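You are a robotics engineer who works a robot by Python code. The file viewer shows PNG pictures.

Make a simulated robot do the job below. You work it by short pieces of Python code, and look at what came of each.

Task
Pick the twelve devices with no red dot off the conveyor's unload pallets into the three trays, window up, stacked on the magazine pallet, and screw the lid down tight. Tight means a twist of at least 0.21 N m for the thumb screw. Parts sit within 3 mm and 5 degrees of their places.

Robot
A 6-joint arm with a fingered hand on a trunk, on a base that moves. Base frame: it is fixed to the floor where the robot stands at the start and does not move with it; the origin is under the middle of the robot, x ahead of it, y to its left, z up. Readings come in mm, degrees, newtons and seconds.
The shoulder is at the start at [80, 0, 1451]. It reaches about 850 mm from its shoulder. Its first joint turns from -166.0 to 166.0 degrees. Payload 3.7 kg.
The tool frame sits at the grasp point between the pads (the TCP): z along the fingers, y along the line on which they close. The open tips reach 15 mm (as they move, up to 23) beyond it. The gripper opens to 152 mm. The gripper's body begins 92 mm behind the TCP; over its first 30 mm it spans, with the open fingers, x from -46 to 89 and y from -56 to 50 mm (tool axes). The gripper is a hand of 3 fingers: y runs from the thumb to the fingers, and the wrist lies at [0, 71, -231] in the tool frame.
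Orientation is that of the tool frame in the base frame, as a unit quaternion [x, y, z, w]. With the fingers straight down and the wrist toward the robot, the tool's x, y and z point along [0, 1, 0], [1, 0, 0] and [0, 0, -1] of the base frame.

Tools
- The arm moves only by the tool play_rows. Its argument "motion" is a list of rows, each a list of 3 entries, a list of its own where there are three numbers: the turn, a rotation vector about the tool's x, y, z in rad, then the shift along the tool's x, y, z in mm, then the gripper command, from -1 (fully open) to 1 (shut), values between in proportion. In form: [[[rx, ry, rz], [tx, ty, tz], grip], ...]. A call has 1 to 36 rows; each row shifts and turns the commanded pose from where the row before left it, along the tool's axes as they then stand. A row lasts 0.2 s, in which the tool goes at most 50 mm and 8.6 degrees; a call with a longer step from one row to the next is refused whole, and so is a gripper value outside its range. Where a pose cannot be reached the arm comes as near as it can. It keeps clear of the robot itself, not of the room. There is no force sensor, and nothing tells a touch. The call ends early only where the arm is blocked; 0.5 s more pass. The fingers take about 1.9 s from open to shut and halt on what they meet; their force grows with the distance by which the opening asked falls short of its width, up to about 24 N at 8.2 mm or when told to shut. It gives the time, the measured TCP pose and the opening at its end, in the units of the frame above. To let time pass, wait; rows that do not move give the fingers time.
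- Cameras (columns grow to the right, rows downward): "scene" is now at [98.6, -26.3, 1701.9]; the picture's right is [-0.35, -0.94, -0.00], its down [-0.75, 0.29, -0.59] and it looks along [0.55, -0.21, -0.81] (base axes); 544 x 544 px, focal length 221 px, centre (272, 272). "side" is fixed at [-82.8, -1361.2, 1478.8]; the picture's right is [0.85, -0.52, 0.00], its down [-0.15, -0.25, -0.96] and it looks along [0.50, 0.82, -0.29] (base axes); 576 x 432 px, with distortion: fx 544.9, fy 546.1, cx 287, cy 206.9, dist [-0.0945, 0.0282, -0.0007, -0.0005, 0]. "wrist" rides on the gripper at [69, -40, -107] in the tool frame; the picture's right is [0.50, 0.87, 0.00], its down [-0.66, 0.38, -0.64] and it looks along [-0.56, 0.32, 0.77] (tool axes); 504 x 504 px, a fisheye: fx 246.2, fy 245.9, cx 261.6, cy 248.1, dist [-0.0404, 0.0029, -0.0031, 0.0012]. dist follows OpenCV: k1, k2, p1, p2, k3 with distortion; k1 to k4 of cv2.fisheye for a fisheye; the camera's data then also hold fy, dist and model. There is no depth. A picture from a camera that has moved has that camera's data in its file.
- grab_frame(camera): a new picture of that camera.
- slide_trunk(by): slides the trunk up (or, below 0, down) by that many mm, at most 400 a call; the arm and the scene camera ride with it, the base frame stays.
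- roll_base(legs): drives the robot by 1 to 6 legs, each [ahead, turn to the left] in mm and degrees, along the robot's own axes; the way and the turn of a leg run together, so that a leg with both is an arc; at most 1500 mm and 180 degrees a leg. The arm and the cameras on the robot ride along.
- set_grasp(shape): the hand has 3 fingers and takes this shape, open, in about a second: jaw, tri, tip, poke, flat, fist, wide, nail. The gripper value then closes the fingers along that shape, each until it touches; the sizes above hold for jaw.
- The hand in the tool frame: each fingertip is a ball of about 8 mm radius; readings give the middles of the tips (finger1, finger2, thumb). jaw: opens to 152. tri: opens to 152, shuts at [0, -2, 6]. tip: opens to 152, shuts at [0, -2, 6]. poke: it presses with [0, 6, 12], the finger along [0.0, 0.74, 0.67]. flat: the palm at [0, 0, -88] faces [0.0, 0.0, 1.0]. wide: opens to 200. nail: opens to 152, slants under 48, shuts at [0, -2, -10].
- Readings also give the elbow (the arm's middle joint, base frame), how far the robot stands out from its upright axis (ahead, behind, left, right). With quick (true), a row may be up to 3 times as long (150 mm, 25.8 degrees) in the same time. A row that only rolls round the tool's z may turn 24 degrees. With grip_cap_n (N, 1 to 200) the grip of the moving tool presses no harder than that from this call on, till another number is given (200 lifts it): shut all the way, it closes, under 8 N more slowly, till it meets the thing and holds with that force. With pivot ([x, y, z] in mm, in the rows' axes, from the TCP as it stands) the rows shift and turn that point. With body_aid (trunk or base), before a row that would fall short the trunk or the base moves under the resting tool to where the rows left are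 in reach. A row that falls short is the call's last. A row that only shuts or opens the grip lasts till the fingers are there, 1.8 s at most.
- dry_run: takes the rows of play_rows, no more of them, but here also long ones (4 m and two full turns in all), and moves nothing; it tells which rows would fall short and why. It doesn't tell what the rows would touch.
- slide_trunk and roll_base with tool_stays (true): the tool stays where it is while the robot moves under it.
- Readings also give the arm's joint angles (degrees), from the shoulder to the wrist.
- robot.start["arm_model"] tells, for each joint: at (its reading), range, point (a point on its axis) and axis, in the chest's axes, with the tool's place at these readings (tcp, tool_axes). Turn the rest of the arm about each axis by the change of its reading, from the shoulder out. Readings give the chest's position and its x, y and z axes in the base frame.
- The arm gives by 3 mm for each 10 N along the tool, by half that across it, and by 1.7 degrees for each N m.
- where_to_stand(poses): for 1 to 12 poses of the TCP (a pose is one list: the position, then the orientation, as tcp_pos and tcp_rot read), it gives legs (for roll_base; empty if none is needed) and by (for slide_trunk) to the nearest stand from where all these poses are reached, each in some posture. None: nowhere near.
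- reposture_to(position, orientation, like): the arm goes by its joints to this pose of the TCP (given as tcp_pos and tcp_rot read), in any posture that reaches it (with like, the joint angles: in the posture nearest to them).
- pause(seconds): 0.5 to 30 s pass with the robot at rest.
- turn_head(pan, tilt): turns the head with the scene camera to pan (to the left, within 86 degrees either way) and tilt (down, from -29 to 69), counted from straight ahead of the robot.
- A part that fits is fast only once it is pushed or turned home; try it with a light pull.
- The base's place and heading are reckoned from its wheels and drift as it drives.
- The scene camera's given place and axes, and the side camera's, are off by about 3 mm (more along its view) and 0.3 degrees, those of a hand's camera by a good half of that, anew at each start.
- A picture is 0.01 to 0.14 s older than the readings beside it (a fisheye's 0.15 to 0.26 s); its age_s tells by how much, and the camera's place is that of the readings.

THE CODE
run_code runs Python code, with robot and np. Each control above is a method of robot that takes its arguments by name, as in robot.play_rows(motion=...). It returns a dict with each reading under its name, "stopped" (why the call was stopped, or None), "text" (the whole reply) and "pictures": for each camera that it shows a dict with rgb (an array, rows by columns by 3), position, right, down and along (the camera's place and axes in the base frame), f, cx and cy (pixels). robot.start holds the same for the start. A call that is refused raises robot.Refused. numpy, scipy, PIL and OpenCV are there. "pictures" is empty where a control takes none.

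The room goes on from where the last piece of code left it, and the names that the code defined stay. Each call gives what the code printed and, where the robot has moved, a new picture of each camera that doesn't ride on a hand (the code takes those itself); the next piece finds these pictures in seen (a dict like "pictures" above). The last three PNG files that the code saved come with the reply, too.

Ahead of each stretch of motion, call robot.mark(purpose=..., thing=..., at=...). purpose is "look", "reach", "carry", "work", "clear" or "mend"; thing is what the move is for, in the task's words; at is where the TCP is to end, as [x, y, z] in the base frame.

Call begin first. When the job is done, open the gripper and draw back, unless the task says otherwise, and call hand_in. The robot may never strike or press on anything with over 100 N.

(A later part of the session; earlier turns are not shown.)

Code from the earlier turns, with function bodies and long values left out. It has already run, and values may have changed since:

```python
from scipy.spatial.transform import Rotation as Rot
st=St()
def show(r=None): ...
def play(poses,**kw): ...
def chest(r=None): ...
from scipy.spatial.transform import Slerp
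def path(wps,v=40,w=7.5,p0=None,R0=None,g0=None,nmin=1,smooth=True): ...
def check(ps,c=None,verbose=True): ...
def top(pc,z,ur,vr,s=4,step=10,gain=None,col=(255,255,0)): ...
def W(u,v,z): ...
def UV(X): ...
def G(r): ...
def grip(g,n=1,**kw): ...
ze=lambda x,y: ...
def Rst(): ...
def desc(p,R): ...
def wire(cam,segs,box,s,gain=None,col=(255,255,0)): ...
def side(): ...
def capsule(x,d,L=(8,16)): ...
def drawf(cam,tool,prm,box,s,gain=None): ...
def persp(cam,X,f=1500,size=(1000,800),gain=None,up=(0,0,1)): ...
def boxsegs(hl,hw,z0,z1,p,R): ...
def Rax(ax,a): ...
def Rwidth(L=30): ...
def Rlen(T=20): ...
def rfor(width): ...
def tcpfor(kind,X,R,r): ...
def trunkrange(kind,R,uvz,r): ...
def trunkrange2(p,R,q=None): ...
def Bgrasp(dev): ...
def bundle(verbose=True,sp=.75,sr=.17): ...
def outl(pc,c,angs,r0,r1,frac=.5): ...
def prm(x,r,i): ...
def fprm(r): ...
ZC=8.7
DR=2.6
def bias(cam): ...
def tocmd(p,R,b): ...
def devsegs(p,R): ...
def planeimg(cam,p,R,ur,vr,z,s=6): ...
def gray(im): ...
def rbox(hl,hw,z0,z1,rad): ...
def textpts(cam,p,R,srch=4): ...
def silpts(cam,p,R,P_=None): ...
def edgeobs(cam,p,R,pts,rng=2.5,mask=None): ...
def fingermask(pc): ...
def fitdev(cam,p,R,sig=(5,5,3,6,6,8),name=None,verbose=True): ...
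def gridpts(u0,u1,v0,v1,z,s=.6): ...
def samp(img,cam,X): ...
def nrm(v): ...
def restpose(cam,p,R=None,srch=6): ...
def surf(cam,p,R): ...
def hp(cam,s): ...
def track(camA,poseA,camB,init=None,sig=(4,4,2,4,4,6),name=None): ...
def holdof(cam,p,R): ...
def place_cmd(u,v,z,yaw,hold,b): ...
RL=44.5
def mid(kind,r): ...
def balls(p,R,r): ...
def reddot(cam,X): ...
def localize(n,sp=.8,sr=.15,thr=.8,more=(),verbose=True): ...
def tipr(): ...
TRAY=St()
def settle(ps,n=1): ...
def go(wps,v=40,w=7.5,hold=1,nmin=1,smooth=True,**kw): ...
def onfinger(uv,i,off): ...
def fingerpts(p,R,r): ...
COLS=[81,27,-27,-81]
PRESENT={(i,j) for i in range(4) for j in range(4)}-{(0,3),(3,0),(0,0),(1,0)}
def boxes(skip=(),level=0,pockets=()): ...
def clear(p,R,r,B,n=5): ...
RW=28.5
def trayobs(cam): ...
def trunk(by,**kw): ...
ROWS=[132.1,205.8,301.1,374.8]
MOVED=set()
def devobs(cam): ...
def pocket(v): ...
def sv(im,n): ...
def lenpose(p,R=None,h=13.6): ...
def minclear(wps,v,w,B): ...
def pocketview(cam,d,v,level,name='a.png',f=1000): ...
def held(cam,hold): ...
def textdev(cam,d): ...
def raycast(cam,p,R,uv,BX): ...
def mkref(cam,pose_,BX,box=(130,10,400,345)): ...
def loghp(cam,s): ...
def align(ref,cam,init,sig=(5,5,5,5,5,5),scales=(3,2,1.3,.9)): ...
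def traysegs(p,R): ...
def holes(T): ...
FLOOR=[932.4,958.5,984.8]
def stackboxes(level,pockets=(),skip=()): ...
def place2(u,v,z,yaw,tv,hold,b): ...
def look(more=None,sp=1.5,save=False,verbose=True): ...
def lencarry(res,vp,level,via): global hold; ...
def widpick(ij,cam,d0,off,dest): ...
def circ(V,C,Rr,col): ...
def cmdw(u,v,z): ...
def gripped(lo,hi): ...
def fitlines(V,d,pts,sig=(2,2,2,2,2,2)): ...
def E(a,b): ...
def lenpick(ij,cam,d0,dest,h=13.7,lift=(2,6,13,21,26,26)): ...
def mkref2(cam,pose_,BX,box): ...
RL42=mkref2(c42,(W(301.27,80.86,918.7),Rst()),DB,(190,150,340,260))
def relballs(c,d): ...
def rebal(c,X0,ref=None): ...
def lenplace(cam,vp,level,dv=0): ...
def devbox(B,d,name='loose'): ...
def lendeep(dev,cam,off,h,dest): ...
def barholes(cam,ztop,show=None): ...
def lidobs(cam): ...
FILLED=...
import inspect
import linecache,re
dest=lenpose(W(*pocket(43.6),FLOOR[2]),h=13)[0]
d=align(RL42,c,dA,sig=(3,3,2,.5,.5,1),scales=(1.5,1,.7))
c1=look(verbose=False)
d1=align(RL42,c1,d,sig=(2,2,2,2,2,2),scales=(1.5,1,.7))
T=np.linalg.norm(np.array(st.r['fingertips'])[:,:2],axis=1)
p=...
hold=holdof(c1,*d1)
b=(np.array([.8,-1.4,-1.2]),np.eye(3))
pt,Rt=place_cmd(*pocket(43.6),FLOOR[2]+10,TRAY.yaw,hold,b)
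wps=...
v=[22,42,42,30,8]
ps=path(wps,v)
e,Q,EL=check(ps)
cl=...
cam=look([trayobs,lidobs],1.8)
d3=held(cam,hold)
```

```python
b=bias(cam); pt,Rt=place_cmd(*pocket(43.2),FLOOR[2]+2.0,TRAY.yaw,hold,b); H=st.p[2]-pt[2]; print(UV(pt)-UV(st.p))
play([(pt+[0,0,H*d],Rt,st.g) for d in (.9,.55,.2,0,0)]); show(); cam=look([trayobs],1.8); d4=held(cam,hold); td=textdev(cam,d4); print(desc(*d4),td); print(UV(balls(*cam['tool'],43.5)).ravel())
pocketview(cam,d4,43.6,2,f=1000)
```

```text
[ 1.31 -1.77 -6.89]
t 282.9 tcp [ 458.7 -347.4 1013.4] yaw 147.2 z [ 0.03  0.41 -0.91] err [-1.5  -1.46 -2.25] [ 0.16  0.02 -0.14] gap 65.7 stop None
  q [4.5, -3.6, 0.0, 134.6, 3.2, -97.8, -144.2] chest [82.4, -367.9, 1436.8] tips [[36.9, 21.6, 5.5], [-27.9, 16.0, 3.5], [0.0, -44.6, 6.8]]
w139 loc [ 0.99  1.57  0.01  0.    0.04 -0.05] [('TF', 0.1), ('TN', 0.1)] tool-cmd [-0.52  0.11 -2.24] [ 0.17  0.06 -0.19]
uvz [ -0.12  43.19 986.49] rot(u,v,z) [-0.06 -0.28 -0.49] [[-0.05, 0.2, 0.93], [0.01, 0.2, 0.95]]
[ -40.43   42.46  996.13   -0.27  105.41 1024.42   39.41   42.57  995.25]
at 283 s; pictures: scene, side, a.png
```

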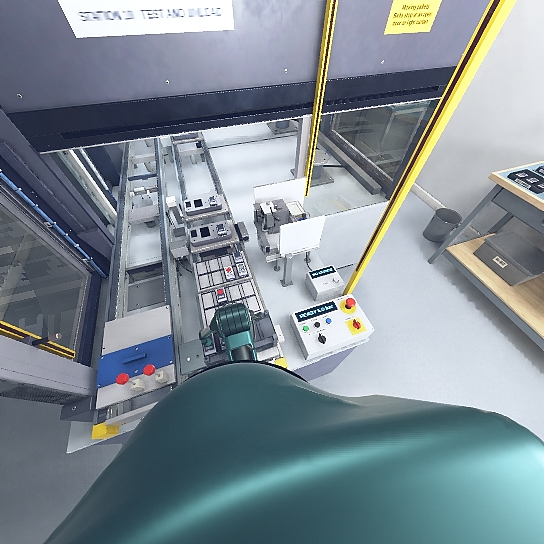

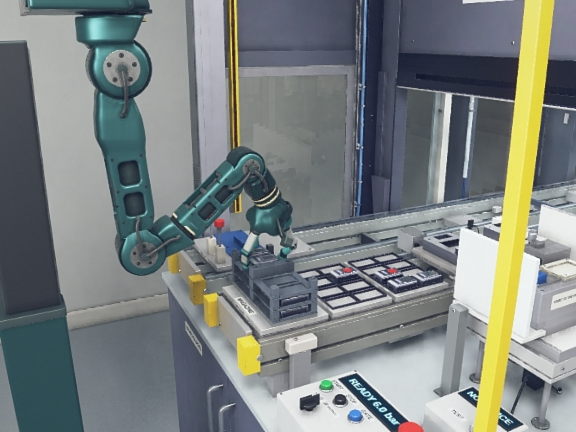

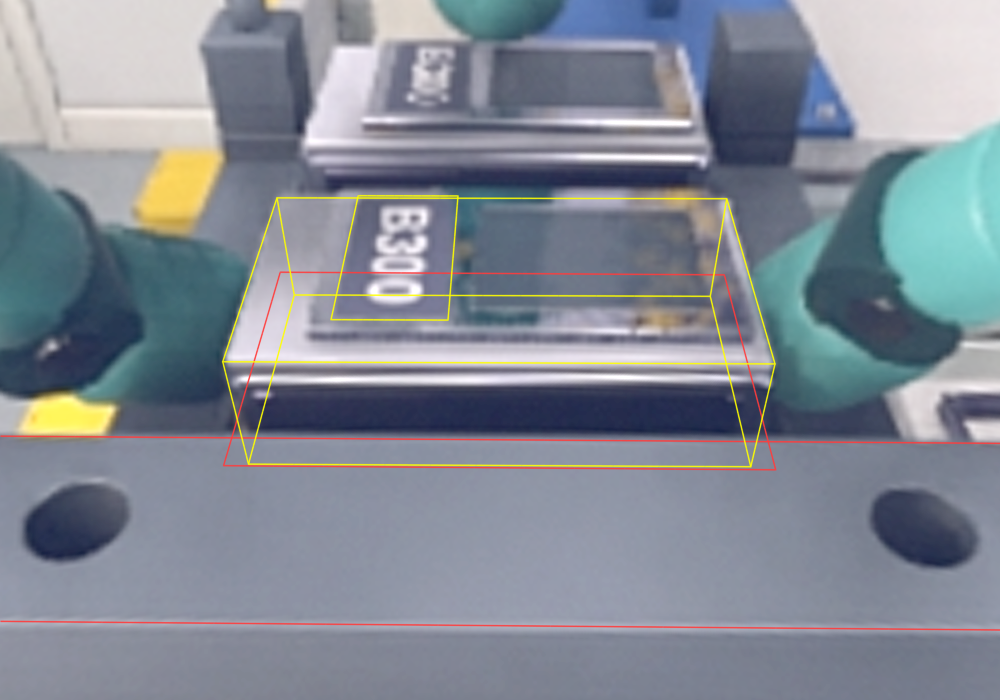

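```python
robot.mark(purpose='clear',thing='device with no red dot',at=(st.p+[0,0,35]).tolist())
grip(G(48.5),2); tipr(); cam=look([trayobs],1.8); d5=restpose(cam,W(*pocket(43.6),FLOOR[2])); dd=align(RL42,cam,d5,sig=(3,3,2,3,3,1),scales=(1.5,1,.7)); pocketview(cam,d5,43.6,2,f=1000,name='b.png')
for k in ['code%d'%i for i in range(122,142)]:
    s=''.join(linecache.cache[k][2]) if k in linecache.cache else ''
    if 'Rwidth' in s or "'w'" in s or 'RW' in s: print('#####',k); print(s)
```

```text
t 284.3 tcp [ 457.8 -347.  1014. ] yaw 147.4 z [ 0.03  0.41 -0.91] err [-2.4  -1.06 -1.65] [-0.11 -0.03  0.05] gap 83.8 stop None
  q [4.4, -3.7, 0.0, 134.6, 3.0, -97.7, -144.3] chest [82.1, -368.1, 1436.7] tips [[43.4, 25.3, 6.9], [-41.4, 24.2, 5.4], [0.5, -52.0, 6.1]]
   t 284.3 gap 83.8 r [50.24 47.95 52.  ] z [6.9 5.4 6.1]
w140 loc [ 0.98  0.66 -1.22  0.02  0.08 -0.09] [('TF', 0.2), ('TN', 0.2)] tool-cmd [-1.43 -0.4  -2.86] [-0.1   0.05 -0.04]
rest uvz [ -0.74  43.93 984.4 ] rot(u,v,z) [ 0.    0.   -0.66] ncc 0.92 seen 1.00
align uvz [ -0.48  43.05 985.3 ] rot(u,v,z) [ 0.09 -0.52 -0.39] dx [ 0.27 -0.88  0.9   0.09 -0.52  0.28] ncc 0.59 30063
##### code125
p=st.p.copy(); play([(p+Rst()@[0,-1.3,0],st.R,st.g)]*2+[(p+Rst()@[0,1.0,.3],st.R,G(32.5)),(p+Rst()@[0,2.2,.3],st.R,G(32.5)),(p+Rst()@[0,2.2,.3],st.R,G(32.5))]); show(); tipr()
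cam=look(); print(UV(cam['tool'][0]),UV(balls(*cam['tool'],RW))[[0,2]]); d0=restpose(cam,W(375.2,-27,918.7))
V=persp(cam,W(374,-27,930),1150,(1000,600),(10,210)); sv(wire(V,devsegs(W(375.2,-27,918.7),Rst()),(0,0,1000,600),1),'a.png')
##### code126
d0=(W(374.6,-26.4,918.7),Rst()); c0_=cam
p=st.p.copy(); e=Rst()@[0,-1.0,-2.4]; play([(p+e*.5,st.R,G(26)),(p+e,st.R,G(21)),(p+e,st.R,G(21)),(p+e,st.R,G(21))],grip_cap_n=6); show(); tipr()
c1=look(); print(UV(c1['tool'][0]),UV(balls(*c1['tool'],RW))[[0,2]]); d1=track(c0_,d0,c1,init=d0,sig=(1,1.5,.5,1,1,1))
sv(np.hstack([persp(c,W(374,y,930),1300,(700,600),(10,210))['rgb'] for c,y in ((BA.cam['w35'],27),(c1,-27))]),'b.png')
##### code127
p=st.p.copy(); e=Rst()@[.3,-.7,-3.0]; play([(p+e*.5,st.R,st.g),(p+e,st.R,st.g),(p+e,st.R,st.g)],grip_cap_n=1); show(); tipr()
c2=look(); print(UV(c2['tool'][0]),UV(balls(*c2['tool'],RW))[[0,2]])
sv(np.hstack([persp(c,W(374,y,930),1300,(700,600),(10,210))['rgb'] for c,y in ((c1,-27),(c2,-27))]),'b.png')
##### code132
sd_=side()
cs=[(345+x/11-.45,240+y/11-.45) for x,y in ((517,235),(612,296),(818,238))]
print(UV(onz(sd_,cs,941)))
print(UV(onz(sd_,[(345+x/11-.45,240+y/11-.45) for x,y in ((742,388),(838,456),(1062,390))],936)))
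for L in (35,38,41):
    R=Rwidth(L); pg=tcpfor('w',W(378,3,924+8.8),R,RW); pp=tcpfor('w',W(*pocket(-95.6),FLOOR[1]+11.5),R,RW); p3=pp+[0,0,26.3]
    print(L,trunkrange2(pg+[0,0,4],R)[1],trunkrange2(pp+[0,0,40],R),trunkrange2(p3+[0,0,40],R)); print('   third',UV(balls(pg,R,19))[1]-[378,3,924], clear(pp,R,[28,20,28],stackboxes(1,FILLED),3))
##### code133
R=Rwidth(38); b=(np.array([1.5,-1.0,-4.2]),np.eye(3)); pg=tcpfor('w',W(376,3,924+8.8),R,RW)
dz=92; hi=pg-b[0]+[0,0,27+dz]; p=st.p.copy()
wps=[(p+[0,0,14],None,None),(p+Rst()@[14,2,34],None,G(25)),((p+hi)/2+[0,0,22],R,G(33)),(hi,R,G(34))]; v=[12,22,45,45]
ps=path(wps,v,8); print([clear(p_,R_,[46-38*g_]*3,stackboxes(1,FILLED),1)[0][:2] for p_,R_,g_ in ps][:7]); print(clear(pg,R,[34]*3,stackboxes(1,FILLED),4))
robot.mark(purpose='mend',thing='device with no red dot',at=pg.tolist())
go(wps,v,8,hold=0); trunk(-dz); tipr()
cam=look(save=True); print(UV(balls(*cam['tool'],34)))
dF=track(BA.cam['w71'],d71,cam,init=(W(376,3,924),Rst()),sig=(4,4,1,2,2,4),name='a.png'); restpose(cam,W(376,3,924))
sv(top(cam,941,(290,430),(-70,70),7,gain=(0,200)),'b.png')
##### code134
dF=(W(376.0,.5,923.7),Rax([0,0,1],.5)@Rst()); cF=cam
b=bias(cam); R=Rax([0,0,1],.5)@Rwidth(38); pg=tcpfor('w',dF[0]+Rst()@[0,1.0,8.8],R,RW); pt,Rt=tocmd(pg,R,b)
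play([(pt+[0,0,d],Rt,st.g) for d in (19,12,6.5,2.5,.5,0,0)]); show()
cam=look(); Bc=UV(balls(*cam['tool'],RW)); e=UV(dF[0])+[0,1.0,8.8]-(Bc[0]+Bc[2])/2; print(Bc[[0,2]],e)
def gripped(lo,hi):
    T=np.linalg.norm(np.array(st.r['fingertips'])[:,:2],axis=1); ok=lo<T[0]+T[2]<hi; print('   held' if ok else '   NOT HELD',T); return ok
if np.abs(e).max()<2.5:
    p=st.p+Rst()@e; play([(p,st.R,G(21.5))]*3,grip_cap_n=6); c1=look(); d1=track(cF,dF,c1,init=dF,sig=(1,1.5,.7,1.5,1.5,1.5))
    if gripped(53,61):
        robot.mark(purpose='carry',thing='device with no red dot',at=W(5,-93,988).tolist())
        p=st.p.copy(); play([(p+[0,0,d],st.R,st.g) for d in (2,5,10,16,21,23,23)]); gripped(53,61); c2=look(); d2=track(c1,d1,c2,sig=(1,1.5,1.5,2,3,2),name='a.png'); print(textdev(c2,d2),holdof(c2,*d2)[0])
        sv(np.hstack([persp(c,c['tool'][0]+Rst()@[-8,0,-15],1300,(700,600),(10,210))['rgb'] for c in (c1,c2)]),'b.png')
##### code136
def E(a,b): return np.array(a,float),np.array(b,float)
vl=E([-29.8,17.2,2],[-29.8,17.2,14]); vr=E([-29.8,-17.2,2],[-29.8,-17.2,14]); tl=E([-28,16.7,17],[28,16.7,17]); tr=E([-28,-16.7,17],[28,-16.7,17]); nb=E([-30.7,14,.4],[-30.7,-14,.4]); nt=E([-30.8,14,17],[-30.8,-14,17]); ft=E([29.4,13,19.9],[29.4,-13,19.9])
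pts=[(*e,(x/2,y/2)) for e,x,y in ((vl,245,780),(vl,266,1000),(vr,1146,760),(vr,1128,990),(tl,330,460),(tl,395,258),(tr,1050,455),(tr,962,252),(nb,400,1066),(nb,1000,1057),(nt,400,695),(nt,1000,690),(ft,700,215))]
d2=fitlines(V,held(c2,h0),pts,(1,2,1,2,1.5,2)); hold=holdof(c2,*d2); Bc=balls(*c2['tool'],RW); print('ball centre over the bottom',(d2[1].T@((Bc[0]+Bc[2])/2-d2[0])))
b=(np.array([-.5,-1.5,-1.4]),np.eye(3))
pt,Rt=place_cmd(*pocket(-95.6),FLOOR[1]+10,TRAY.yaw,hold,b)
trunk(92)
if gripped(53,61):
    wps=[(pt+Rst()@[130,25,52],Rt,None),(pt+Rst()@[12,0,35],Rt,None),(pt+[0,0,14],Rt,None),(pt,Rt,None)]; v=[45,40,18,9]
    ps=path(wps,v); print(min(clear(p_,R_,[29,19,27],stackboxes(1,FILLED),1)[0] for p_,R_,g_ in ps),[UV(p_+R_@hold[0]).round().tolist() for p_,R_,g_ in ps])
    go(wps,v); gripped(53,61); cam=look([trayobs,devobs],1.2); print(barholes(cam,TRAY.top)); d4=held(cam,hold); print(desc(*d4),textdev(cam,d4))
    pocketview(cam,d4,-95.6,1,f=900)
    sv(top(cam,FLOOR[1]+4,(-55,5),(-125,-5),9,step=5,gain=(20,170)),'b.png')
at 284 s; pictures: scene, side, b.png
```

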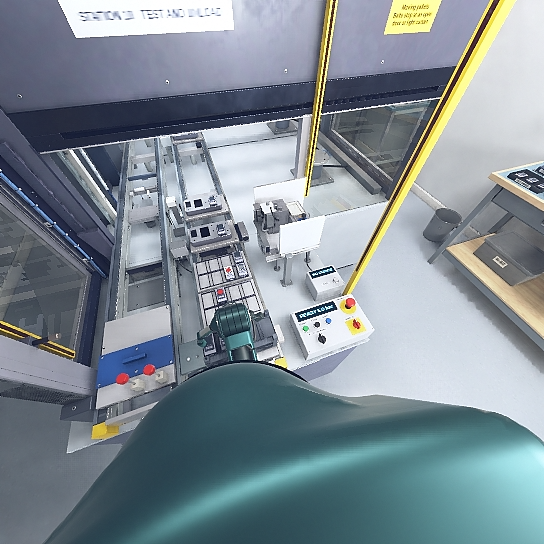

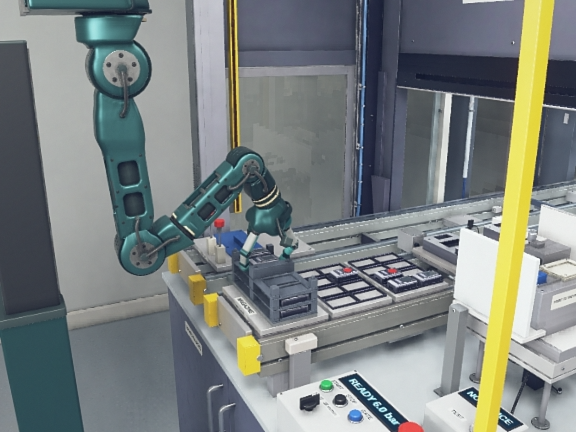

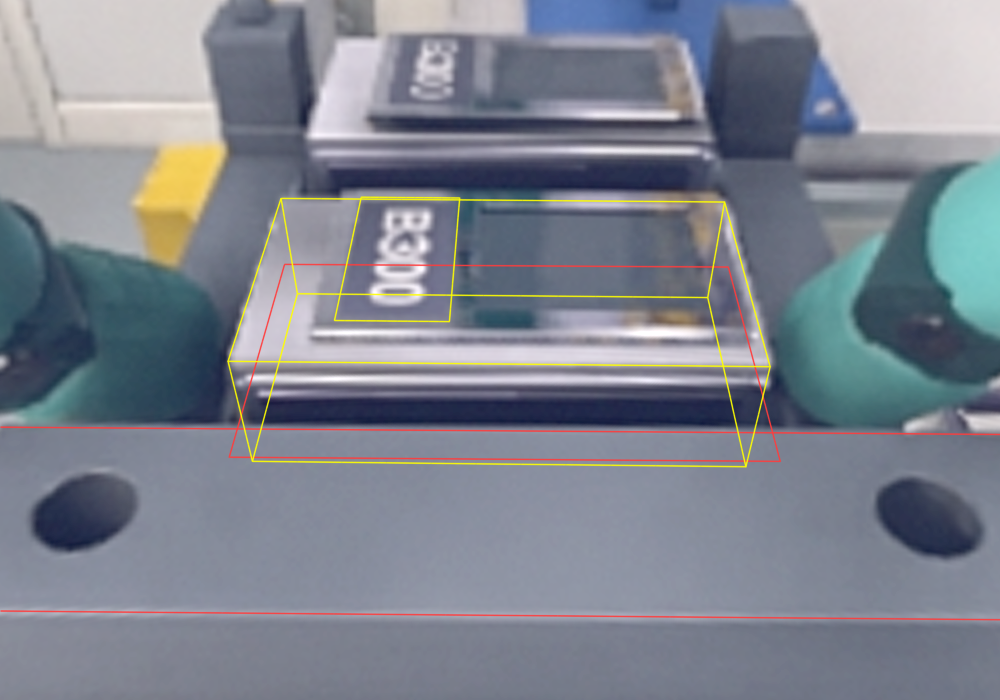

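```python
FILLED=[95.4,43.6]; print(PRESENT,MOVED)
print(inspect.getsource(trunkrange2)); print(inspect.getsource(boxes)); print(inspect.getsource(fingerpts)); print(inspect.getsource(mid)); print(RW,RL,DR,ZC)
for L in (32,35,38):
    R=Rwidth(L); pg=tcpfor('w',W(374.8,-81,918.7+13.4),R,RW); pp=tcpfor('w',W(*pocket(-95.4),FLOOR[2]+12),R,RW)
    print(L,trunkrange2(pg+[0,0,4],R),trunkrange2(pp+[0,0,30],R),UV(balls(pg,R,19))[1]-[374.8,-81,918.7])
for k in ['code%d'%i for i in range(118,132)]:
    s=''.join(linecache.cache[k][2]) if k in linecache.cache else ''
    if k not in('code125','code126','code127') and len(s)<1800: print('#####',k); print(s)
```

```text
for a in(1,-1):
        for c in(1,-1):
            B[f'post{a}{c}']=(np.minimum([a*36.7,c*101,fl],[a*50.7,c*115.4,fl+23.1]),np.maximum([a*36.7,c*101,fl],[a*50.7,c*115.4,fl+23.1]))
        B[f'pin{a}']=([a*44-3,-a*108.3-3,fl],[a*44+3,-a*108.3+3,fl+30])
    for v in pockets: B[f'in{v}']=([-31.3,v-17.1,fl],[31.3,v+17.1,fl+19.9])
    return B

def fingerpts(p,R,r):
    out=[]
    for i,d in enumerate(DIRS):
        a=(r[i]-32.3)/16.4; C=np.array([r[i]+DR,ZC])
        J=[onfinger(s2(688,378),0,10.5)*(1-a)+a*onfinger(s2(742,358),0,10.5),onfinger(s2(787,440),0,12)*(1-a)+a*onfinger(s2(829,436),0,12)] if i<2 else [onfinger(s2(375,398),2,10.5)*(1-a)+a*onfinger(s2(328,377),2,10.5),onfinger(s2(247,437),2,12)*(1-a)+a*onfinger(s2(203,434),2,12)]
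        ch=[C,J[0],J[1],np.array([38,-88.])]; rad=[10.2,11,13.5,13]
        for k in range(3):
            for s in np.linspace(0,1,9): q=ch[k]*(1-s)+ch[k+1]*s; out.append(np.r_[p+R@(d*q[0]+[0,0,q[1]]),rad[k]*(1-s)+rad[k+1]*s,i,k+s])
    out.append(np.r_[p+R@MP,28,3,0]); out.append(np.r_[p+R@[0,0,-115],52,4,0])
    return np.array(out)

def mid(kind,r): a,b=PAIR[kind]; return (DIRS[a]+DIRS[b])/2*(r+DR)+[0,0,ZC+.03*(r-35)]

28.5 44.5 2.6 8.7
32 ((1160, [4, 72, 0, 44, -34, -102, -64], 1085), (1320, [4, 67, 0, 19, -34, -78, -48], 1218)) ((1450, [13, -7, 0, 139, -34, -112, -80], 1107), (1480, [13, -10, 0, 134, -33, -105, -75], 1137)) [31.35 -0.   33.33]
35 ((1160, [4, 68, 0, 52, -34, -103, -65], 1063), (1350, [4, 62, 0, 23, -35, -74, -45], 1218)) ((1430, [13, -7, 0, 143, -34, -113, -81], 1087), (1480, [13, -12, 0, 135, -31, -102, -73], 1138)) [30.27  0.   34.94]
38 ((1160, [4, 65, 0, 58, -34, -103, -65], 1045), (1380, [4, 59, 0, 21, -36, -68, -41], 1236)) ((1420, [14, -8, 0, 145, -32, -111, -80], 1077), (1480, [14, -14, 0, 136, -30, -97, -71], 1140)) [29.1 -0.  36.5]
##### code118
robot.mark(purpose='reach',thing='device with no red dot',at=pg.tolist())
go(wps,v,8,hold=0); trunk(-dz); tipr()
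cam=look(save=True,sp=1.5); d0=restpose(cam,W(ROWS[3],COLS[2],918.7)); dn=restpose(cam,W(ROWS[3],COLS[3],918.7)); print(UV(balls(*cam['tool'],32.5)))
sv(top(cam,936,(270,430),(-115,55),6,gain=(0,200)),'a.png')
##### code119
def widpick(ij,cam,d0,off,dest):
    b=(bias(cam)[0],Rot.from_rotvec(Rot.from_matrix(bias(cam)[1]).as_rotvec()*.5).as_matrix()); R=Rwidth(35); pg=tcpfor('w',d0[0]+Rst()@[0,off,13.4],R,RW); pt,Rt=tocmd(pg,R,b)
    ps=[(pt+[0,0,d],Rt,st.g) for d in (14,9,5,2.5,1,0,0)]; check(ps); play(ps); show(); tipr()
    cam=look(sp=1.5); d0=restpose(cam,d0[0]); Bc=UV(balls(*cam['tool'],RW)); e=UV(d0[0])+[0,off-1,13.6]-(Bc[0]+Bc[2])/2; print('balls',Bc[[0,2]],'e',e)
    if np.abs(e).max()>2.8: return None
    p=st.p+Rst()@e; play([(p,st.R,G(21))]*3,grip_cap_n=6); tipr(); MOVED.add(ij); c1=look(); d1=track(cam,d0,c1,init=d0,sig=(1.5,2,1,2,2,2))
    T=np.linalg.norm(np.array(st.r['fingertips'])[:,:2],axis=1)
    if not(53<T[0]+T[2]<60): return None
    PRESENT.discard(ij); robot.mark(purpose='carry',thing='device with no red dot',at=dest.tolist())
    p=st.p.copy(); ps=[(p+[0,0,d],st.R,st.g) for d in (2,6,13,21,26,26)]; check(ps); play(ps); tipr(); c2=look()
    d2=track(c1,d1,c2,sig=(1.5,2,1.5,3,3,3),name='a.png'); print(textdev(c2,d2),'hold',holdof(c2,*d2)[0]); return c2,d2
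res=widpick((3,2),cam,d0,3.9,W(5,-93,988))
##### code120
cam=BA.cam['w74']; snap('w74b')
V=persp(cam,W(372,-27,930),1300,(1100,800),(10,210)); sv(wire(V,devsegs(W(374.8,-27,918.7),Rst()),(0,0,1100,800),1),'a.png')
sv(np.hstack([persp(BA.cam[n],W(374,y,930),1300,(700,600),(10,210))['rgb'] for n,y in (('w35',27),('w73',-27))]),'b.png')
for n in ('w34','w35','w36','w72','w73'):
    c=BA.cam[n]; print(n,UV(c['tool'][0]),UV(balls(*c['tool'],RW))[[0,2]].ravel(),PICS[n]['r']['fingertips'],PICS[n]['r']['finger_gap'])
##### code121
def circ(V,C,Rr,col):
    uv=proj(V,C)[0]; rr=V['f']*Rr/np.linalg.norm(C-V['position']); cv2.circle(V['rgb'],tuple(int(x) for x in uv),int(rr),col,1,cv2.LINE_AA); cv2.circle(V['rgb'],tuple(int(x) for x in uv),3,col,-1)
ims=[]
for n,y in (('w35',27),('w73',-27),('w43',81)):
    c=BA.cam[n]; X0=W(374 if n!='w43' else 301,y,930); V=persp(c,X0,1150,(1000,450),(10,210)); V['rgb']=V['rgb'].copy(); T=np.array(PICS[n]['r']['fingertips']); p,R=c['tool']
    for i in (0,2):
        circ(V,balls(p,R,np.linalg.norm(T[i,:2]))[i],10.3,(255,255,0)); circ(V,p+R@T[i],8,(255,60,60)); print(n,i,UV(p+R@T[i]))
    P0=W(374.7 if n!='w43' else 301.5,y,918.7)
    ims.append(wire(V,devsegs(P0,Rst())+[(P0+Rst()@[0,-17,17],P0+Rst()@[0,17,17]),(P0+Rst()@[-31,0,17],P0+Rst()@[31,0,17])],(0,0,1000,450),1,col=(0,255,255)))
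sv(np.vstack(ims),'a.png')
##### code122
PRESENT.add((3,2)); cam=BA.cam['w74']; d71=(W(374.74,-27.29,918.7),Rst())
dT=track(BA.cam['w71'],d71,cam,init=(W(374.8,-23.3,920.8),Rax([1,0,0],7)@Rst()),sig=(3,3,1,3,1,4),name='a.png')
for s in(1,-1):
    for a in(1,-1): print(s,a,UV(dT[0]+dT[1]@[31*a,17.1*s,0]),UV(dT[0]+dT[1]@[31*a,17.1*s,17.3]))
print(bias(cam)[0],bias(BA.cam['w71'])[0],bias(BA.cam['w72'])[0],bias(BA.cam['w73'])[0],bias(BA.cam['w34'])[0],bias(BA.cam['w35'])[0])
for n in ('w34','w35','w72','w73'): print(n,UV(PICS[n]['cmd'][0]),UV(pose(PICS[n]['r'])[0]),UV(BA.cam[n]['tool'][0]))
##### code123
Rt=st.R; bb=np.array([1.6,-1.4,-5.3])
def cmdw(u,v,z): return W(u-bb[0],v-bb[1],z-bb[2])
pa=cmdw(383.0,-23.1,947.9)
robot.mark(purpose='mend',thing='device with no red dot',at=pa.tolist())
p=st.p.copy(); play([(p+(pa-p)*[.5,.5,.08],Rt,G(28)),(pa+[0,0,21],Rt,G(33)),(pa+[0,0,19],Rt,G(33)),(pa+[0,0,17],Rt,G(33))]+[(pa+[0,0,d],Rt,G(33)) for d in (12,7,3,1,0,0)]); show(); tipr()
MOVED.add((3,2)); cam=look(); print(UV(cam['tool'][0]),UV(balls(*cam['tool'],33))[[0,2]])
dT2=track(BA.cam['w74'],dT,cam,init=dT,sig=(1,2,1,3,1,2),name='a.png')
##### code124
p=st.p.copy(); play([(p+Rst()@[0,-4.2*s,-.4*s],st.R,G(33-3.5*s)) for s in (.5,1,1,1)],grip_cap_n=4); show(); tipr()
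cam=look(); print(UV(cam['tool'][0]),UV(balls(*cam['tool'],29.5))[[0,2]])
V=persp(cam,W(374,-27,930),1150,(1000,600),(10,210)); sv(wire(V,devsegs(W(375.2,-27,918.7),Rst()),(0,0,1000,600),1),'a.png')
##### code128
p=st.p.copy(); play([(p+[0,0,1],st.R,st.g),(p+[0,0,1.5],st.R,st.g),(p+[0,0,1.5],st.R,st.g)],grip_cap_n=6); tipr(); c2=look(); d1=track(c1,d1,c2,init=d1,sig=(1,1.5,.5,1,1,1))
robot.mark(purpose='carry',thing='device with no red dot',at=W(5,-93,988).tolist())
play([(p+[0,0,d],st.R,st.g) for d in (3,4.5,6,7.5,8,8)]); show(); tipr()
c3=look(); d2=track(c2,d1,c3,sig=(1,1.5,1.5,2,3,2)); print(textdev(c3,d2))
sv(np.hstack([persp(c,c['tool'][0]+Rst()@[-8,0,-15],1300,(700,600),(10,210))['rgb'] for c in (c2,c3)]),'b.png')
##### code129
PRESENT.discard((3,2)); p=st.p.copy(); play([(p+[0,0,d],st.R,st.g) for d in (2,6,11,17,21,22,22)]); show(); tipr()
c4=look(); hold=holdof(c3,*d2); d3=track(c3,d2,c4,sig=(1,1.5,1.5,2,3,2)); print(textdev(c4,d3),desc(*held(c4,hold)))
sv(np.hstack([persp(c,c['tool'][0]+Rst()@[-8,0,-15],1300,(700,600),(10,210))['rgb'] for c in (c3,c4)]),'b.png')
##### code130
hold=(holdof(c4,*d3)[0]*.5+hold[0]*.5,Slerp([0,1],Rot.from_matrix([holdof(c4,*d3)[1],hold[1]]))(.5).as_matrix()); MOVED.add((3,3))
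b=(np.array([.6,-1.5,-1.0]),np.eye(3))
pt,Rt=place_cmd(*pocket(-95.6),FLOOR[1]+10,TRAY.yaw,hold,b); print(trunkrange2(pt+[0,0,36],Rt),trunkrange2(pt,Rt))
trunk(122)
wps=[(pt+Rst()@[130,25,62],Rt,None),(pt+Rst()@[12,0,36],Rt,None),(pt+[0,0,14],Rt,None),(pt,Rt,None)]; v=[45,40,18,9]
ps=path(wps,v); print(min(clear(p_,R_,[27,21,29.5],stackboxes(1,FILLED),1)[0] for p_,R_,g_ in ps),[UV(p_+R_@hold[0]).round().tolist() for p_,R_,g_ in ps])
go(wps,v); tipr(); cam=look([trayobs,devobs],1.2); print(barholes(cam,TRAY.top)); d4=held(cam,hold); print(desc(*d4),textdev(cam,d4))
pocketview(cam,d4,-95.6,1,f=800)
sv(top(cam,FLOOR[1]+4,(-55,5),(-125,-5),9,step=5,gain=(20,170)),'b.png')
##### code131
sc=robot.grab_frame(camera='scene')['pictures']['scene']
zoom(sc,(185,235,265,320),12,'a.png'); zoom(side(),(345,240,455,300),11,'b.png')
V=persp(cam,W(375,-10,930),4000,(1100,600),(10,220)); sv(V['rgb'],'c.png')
at 284 s; pictures: none, as the robot has not moved
```

```python
R=Rwidth(37); b=(np.array([1.5,-1.2,-4.5]),np.eye(3)); pg=tcpfor('w',W(374.8,-81+2,918.7+13.4),R,RW)
dz=76; hi=pg-b[0]+[0,0,22+dz]; p=st.p.copy(); Rm=Slerp([0,1],Rot.from_matrix([st.R,R]))
wps=[(p+Rst()@[.8,0,17],None,None),(p+Rst()@[10,2,40],Rm(.05).as_matrix(),None),(W(150,0,1068),Rm(.5).as_matrix(),G(40)),(hi,R,G(33))]; v=[12,22,45,45]
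ps=path(wps,v,8); e,Q,EL=check(ps); print([clear(p_,R_,[46-38*g_]*3,stackboxes(2,FILLED),1)[0][:2] for p_,R_,g_ in ps]); print(clear(pg,R,[33]*3,stackboxes(2,FILLED),4))
c0,A=chest(); e,Q,EL=check([(pg-b[0],R,0)]*3,c=c0-[0,0,dz]); print(UV(EL[-1]),trunkrange2(pg-b[0]+[0,0,10],R))
```

```text
rows 15 maxerr 0.0 qmin [   2.   -3.    0.   38.  -34. -108. -144.] qmax [  5.  56.   0. 139.   3. -80. -49.] lowest elbow [ 181. -375. 1094.]
[(2.6, 'in43.6'), (3.9, 'in43.6'), (18.7, 'in43.6'), (25.3, 'in43.6'), (28.6, 'in43.6'), (31.1, 'in43.6'), (35.2, 'bar'), (50.1, 'bar'), (72.6, 'bar'), (85.9, 'pin1'), (98.0, 'pin1'), (95.2, 'win22'), (89.9, 'win22'), (87.0, 'win33'), (85.2, 'win33')]
[(1.5, 'd33', 2, 0.0), (4.3, 'win33', 2, 0.0), (8.3, 'win22', 0, 1.5), (9.0, 'd22', 0, 1.4)]
rows 3 maxerr 0.0 qmin [  4.  57.   0.  31. -35. -75. -46.] qmax [  4.  57.   0.  31. -35. -75. -46.] lowest elbow [ 464. -412. 1203.]
[   9.94   -6.06 1202.99] ((1160, [4, 66, 0, 57, -34, -104, -65], 1054), (1380, [4, 58, 0, 26, -35, -72, -44], 1228))
at 284 s; pictures: none, as the robot has not moved
```

```python
robot.mark(purpose='reach',thing='device with no red dot',at=pg.tolist())
go(wps,v,8,hold=0); trunk(-dz); tipr()
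cam=look(save=True,sp=1.5); d0=restpose(cam,W(ROWS[3],COLS[3],918.7)); print(UV(balls(*cam['tool'],33)).ravel())
V=persp(cam,d0[0]+[0,0,12],1000,(1000,700),(10,210)); sv(wire(V,devsegs(*d0),(0,0,1000,700),1),'a.png')
```

```text
rows 15 maxerr 0.0 qmin [   2.   -3.    0.   38.  -34. -108. -144.] qmax [  5.  56.   0. 139.   3. -80. -49.] lowest elbow [ 181. -375. 1094.]
t 287.9 tcp [ 826.5 -517.8 1047. ] yaw 60.1 z [ 0.6  -0.05 -0.8 ] err [-0.17 -0.74 -3.75] [-0.01  0.09  0.02] gap 50.1 stop None
  q [4.0, 55.5, 0.0, 37.9, -33.8, -79.7, -49.0] chest [82.6, -368.2, 1436.7] tips [[27.7, 16.5, 5.8], [-27.7, 16.4, 6.4], [0.8, -34.4, 5.0]]
trunk -76.0 [-721.0, 119.0]
t 289.4 tcp [ 826.2 -518.2  970.7] yaw 60.2 z [ 0.6  -0.05 -0.8 ] err [-0.47 -1.14 -4.05] [0.08 0.19 0.2 ] gap 50.1 stop None
  q [4.0, 55.5, 0.0, 37.8, -33.8, -79.6, -49.1] chest [82.2, -366.4, 1361.8] tips [[27.7, 16.5, 5.8], [-27.7, 16.4, 6.4], [0.8, -34.4, 5.0]]
   t 289.4 gap 50.1 r [32.24 32.19 34.41] z [5.8 6.4 5. ]
w141 loc [ 1.91  1.2  -3.   -0.06 -0.02  0.04] [('R2', 0.1), ('22', 0.1), ('22', 0.2), ('23', 0.2), ('23', 0.1)] tool-cmd [ 1.44  0.06 -7.05] [0.03 0.17 0.23]
rest uvz [373.96 -82.02 918.7 ] rot(u,v,z) [ 0.    0.   -0.32] ncc 0.87 seen 1.00
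[ 372.73  -46.95  950.12  415.6   -77.61  982.12  372.98 -108.61  950.11]
at 289 s; pictures: scene, side, w141.png, a.png
```

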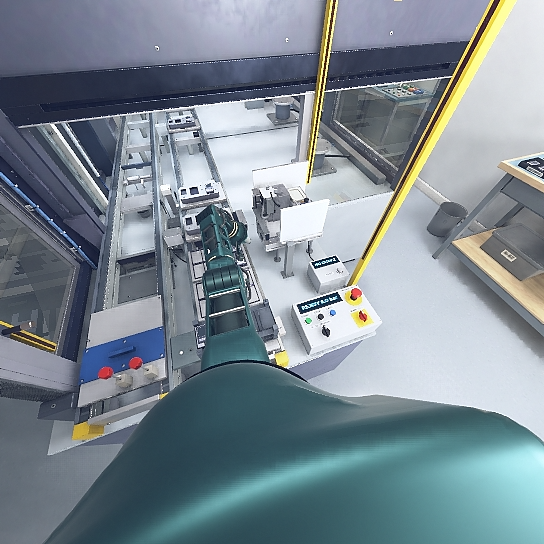

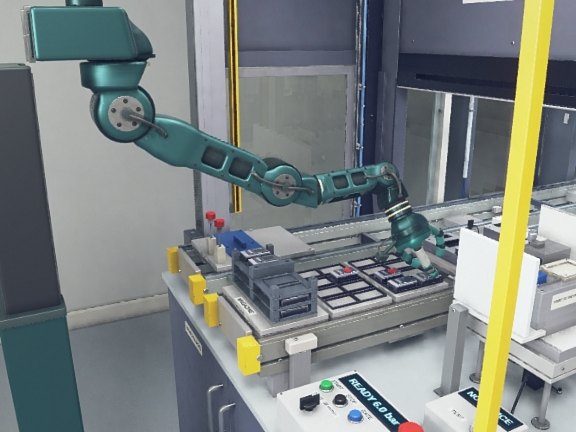

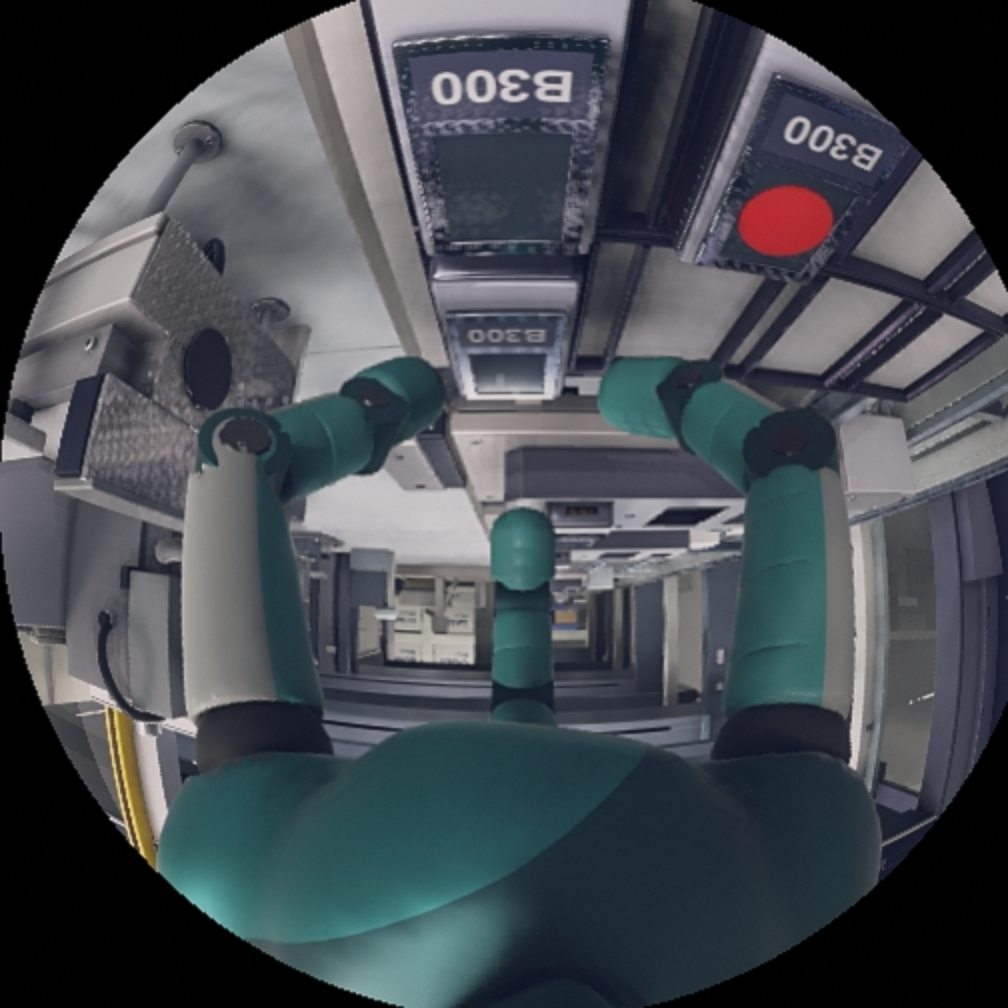

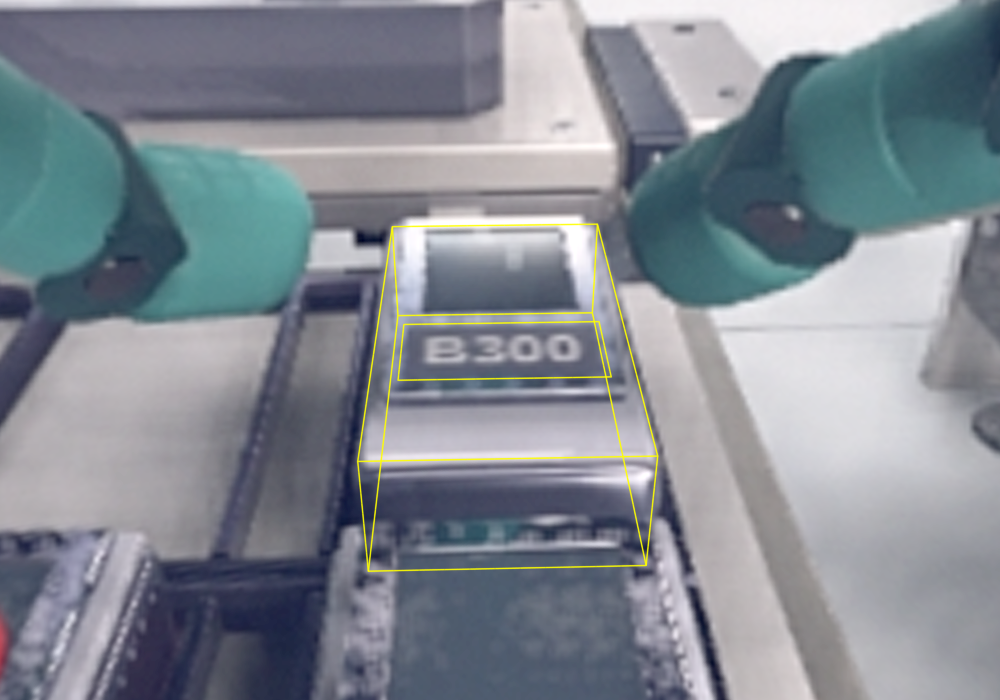

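```python
b=bias(cam); b=(b[0]+[0,0,1.2],Rot.from_rotvec(Rot.from_matrix(b[1]).as_rotvec()*.5).as_matrix()); pg=tcpfor('w',d0[0]+Rst()@[0,1.2,14.2],R,RW); pt,Rt=tocmd(pg,R,b); print(UV(pt)-UV(st.p))
ps=[(pt+[0,0,d],Rt,g_) for d,g_ in ((15,st.g),(10,st.g),(5.5,G(32)),(2.5,G(32)),(1,G(32)),(0,G(32)),(0,G(32)))]; ps=[(a,b_,st.g) for a,b_,c_ in ps]; check(ps); play(ps); show(); tipr()
c0_=look(sp=1.5); d0=restpose(c0_,d0[0]); Bc=UV(balls(*c0_['tool'],RW)); e=UV(d0[0])+[0,.3,13.4]-(Bc[0]+Bc[2])/2; print('balls',Bc[[0,2]],'e',e)
V=persp(c0_,d0[0]+[0,0,12],1000,(1000,600),(10,210)); sv(wire(V,devsegs(*d0),(0,0,1000,600),1),'a.png')
```

```text
[ -0.67  -3.08 -19.85]
rows 7 maxerr 0.0 qmin [  4.  56.   0.  32. -34. -79. -49.] qmax [  4.  56.   0.  37. -34. -75. -46.] lowest elbow [ 460. -413. 1198.]
t 291.0 tcp [ 824.5 -521.   951.3] yaw 60.2 z [ 0.6  -0.05 -0.8 ] err [-1.23 -0.94 -3.6 ] [0.09 0.28 0.31] gap 50.1 stop None
  q [4.4, 56.2, 0.0, 31.9, -34.4, -75.1, -46.4] chest [82.4, -366.4, 1361.8] tips [[27.7, 16.5, 5.8], [-27.7, 16.4, 6.4], [0.8, -34.4, 5.0]]
   t 291.0 gap 50.1 r [32.24 32.19 34.41] z [5.8 6.4 5. ]
w142 loc [ 2.22  0.62 -2.69 -0.06 -0.09 -0.03] [('R2', 0.5), ('22', 0.2), ('22', 0.3), ('23', 0.3), ('23', 0.1)] tool-cmd [ 0.99 -0.31 -6.3 ] [0.03 0.19 0.28]
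rest uvz [373.59 -82.37 918.7 ] rot(u,v,z) [ 0.    0.   -1.88] ncc 0.26 seen 1.00
balls [[ 373.44  -54.32  932.47]
 [ 373.6  -108.19  932.47]] e [ 0.07 -0.81 -0.37]
at 291 s; pictures: scene, side, a.png
```

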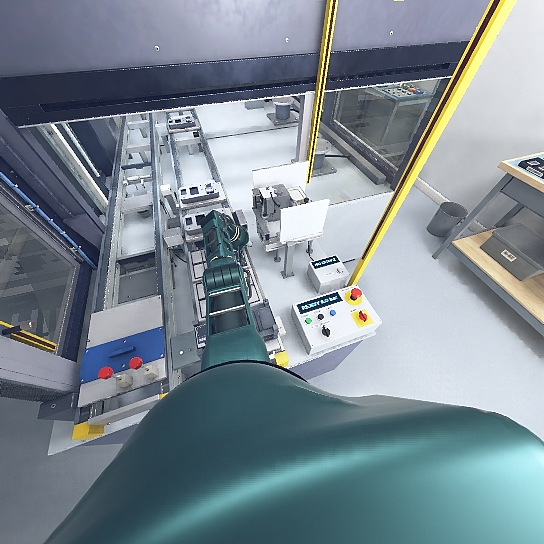

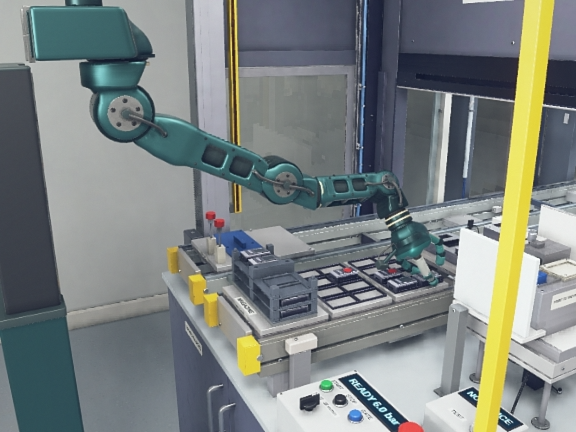

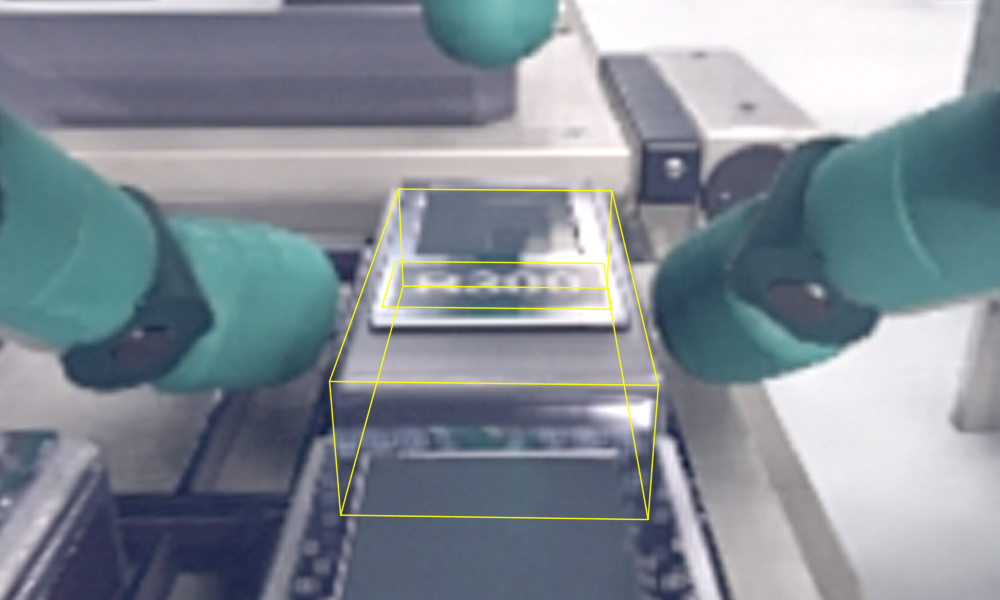

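```python
d0=(W(374.0,-82.0,918.7),Rax([0,0,1],-.3)@Rst())
p=st.p.copy(); e=Rst()@[0,-.7,-2.2]; play([(p+e*.6,st.R,G(27)),(p+e,st.R,G(21)),(p+e,st.R,G(21)),(p+e,st.R,G(21))],grip_cap_n=6); show(); tipr()
c1=look(); print(UV(balls(*c1['tool'],RW))[[0,2]]); d1=track(c0_,d0,c1,init=d0,sig=(1,1.5,.5,1,1,1))
sv(np.hstack([persp(c,W(374,-82,930),1300,(700,600),(10,210))['rgb'] for c in (c0_,c1)]),'b.png')
```

```text
t 292.2 tcp [ 824.2 -519.9  949.8] yaw 60.1 z [ 0.6  -0.05 -0.8 ] err [-1.47  0.86 -2.9 ] [0.13 0.28 0.21] gap 36.9 stop None
  q [4.4, 56.7, 0.0, 30.2, -34.4, -74.2, -45.8] chest [81.7, -366.1, 1361.8] tips [[24.9, 14.2, 5.9], [-14.9, 7.9, 3.7], [0.0, -26.3, 5.8]]
   t 292.2 gap 36.9 r [28.66 16.86 26.3 ] z [5.9 3.7 5.8]
w143 loc [ 2.34 -0.71 -3.28  0.01 -0.04 -0.16] [('R2', 0.3), ('23', 0.3), ('23', 0.1)] tool-cmd [ 0.87  0.15 -6.18] [0.14 0.24 0.05]
[[ 373.37  -54.51  930.44]
 [ 373.31 -108.38  930.34]]
held uvz [375.   -80.82 919.16] rot(u,v,z) [-0.55 -0.1  -0.96] moved in hand [ 0.97  1.3   0.46 -0.55 -0.1  -0.66] ncc 0.75
at 292 s; pictures: scene, side, b.png
```

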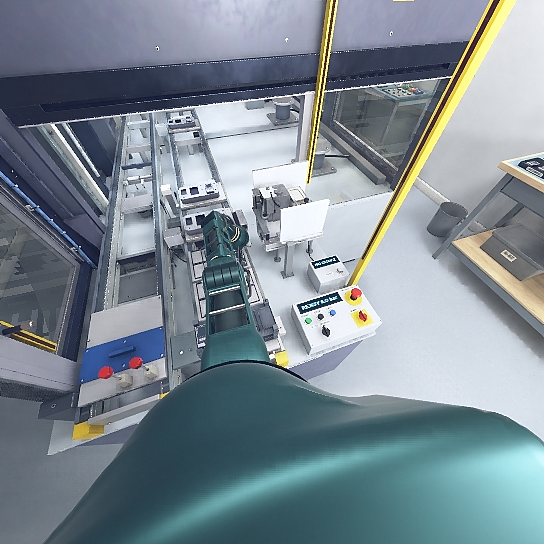

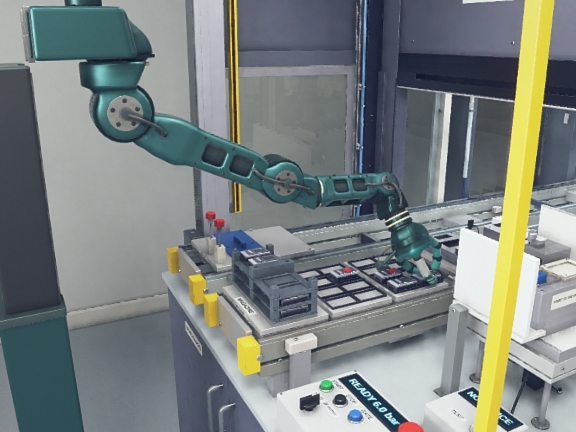

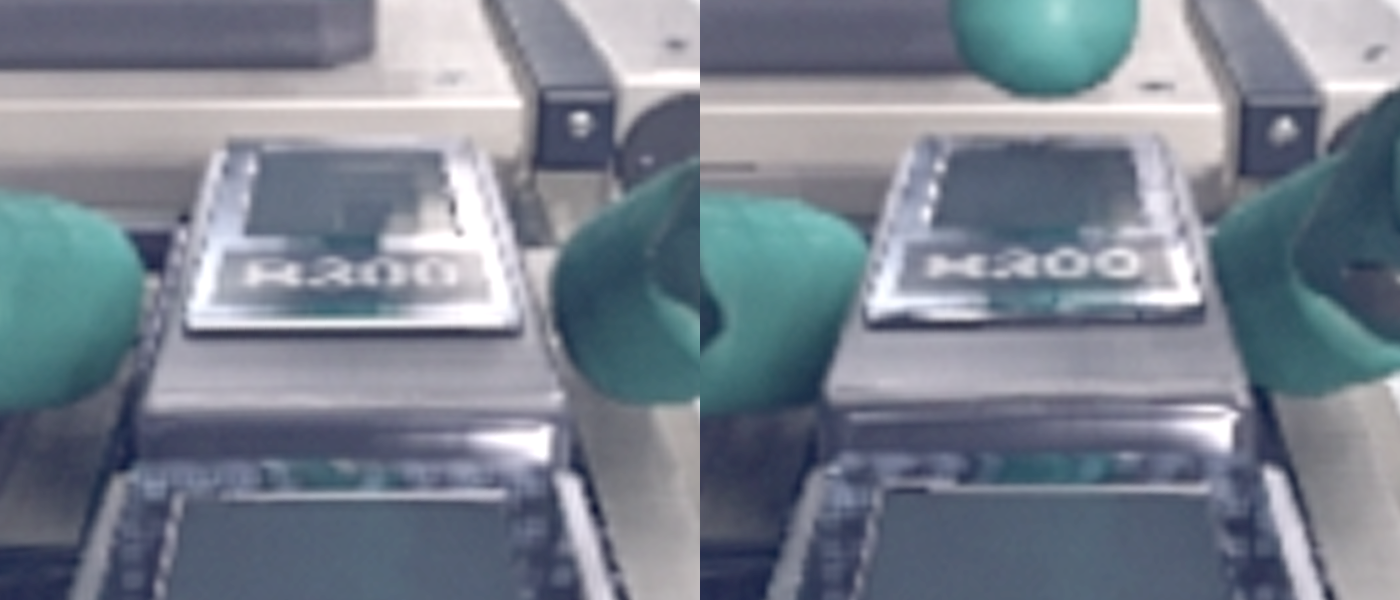

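```python
PRESENT.discard((3,3)); robot.mark(purpose='carry',thing='device with no red dot',at=W(5,-93,1014).tolist())
p=st.p.copy(); play([(p+[0,0,d],st.R,st.g) for d in (1.5,3.5,6,8.5,11,13,14,14)]); show(); gripped(53,61)
c2=look(); d2=track(c1,d1,c2,sig=(1,1.5,1.5,2,3,2)); print(textdev(c2,d2),desc(*held(c2,holdof(c1,*d1))))
sv(np.hstack([persp(c,c['tool'][0]+Rst()@[-8,0,-15],1300,(700,600),(10,210))['rgb'] for c in (c1,c2)]),'b.png')
V=persp(c2,d2[0]+[0,0,12],1300,(1000,700),(10,210)); sv(wire(V,devsegs(*d2),(0,0,1000,700),1),'a.png')
```

```text
t 294.7 tcp [ 825.  -520.5  963. ] yaw 60.2 z [ 0.6  -0.05 -0.8 ] err [-0.67  0.26 -3.7 ] [-0.04  0.21  0.27] gap 37.0 stop None
  q [4.4, 55.6, 0.0, 35.8, -33.9, -77.8, -48.2] chest [82.4, -366.4, 1361.8] tips [[23.1, 13.3, 7.0], [-13.6, 8.1, 3.0], [0.0, -26.3, 5.8]]
   NOT HELD [26.66 15.83 26.3 ]
w144 loc [ 2.2   0.19 -2.57 -0.04 -0.05  0.03] [('R2', 0.1), ('22', 0.0), ('22', 0.2), ('23', 0.2), ('23', 0.1)] tool-cmd [ 1.54  0.45 -6.27] [-0.09  0.16  0.3 ]
held uvz [375.75 -80.74 932.74] rot(u,v,z) [-0.11  0.72 -0.54] moved in hand [ 0.28 -0.29 -0.32  0.66  0.93  0.16] ncc 0.78
[[-0.49, -0.26, 0.77], [-0.15, -0.16, 0.78]] uvz [375.68 -80.59 933.06] rot(u,v,z) [-0.77 -0.21 -0.71]
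at 295 s; pictures: scene, side, b.png, a.png
```

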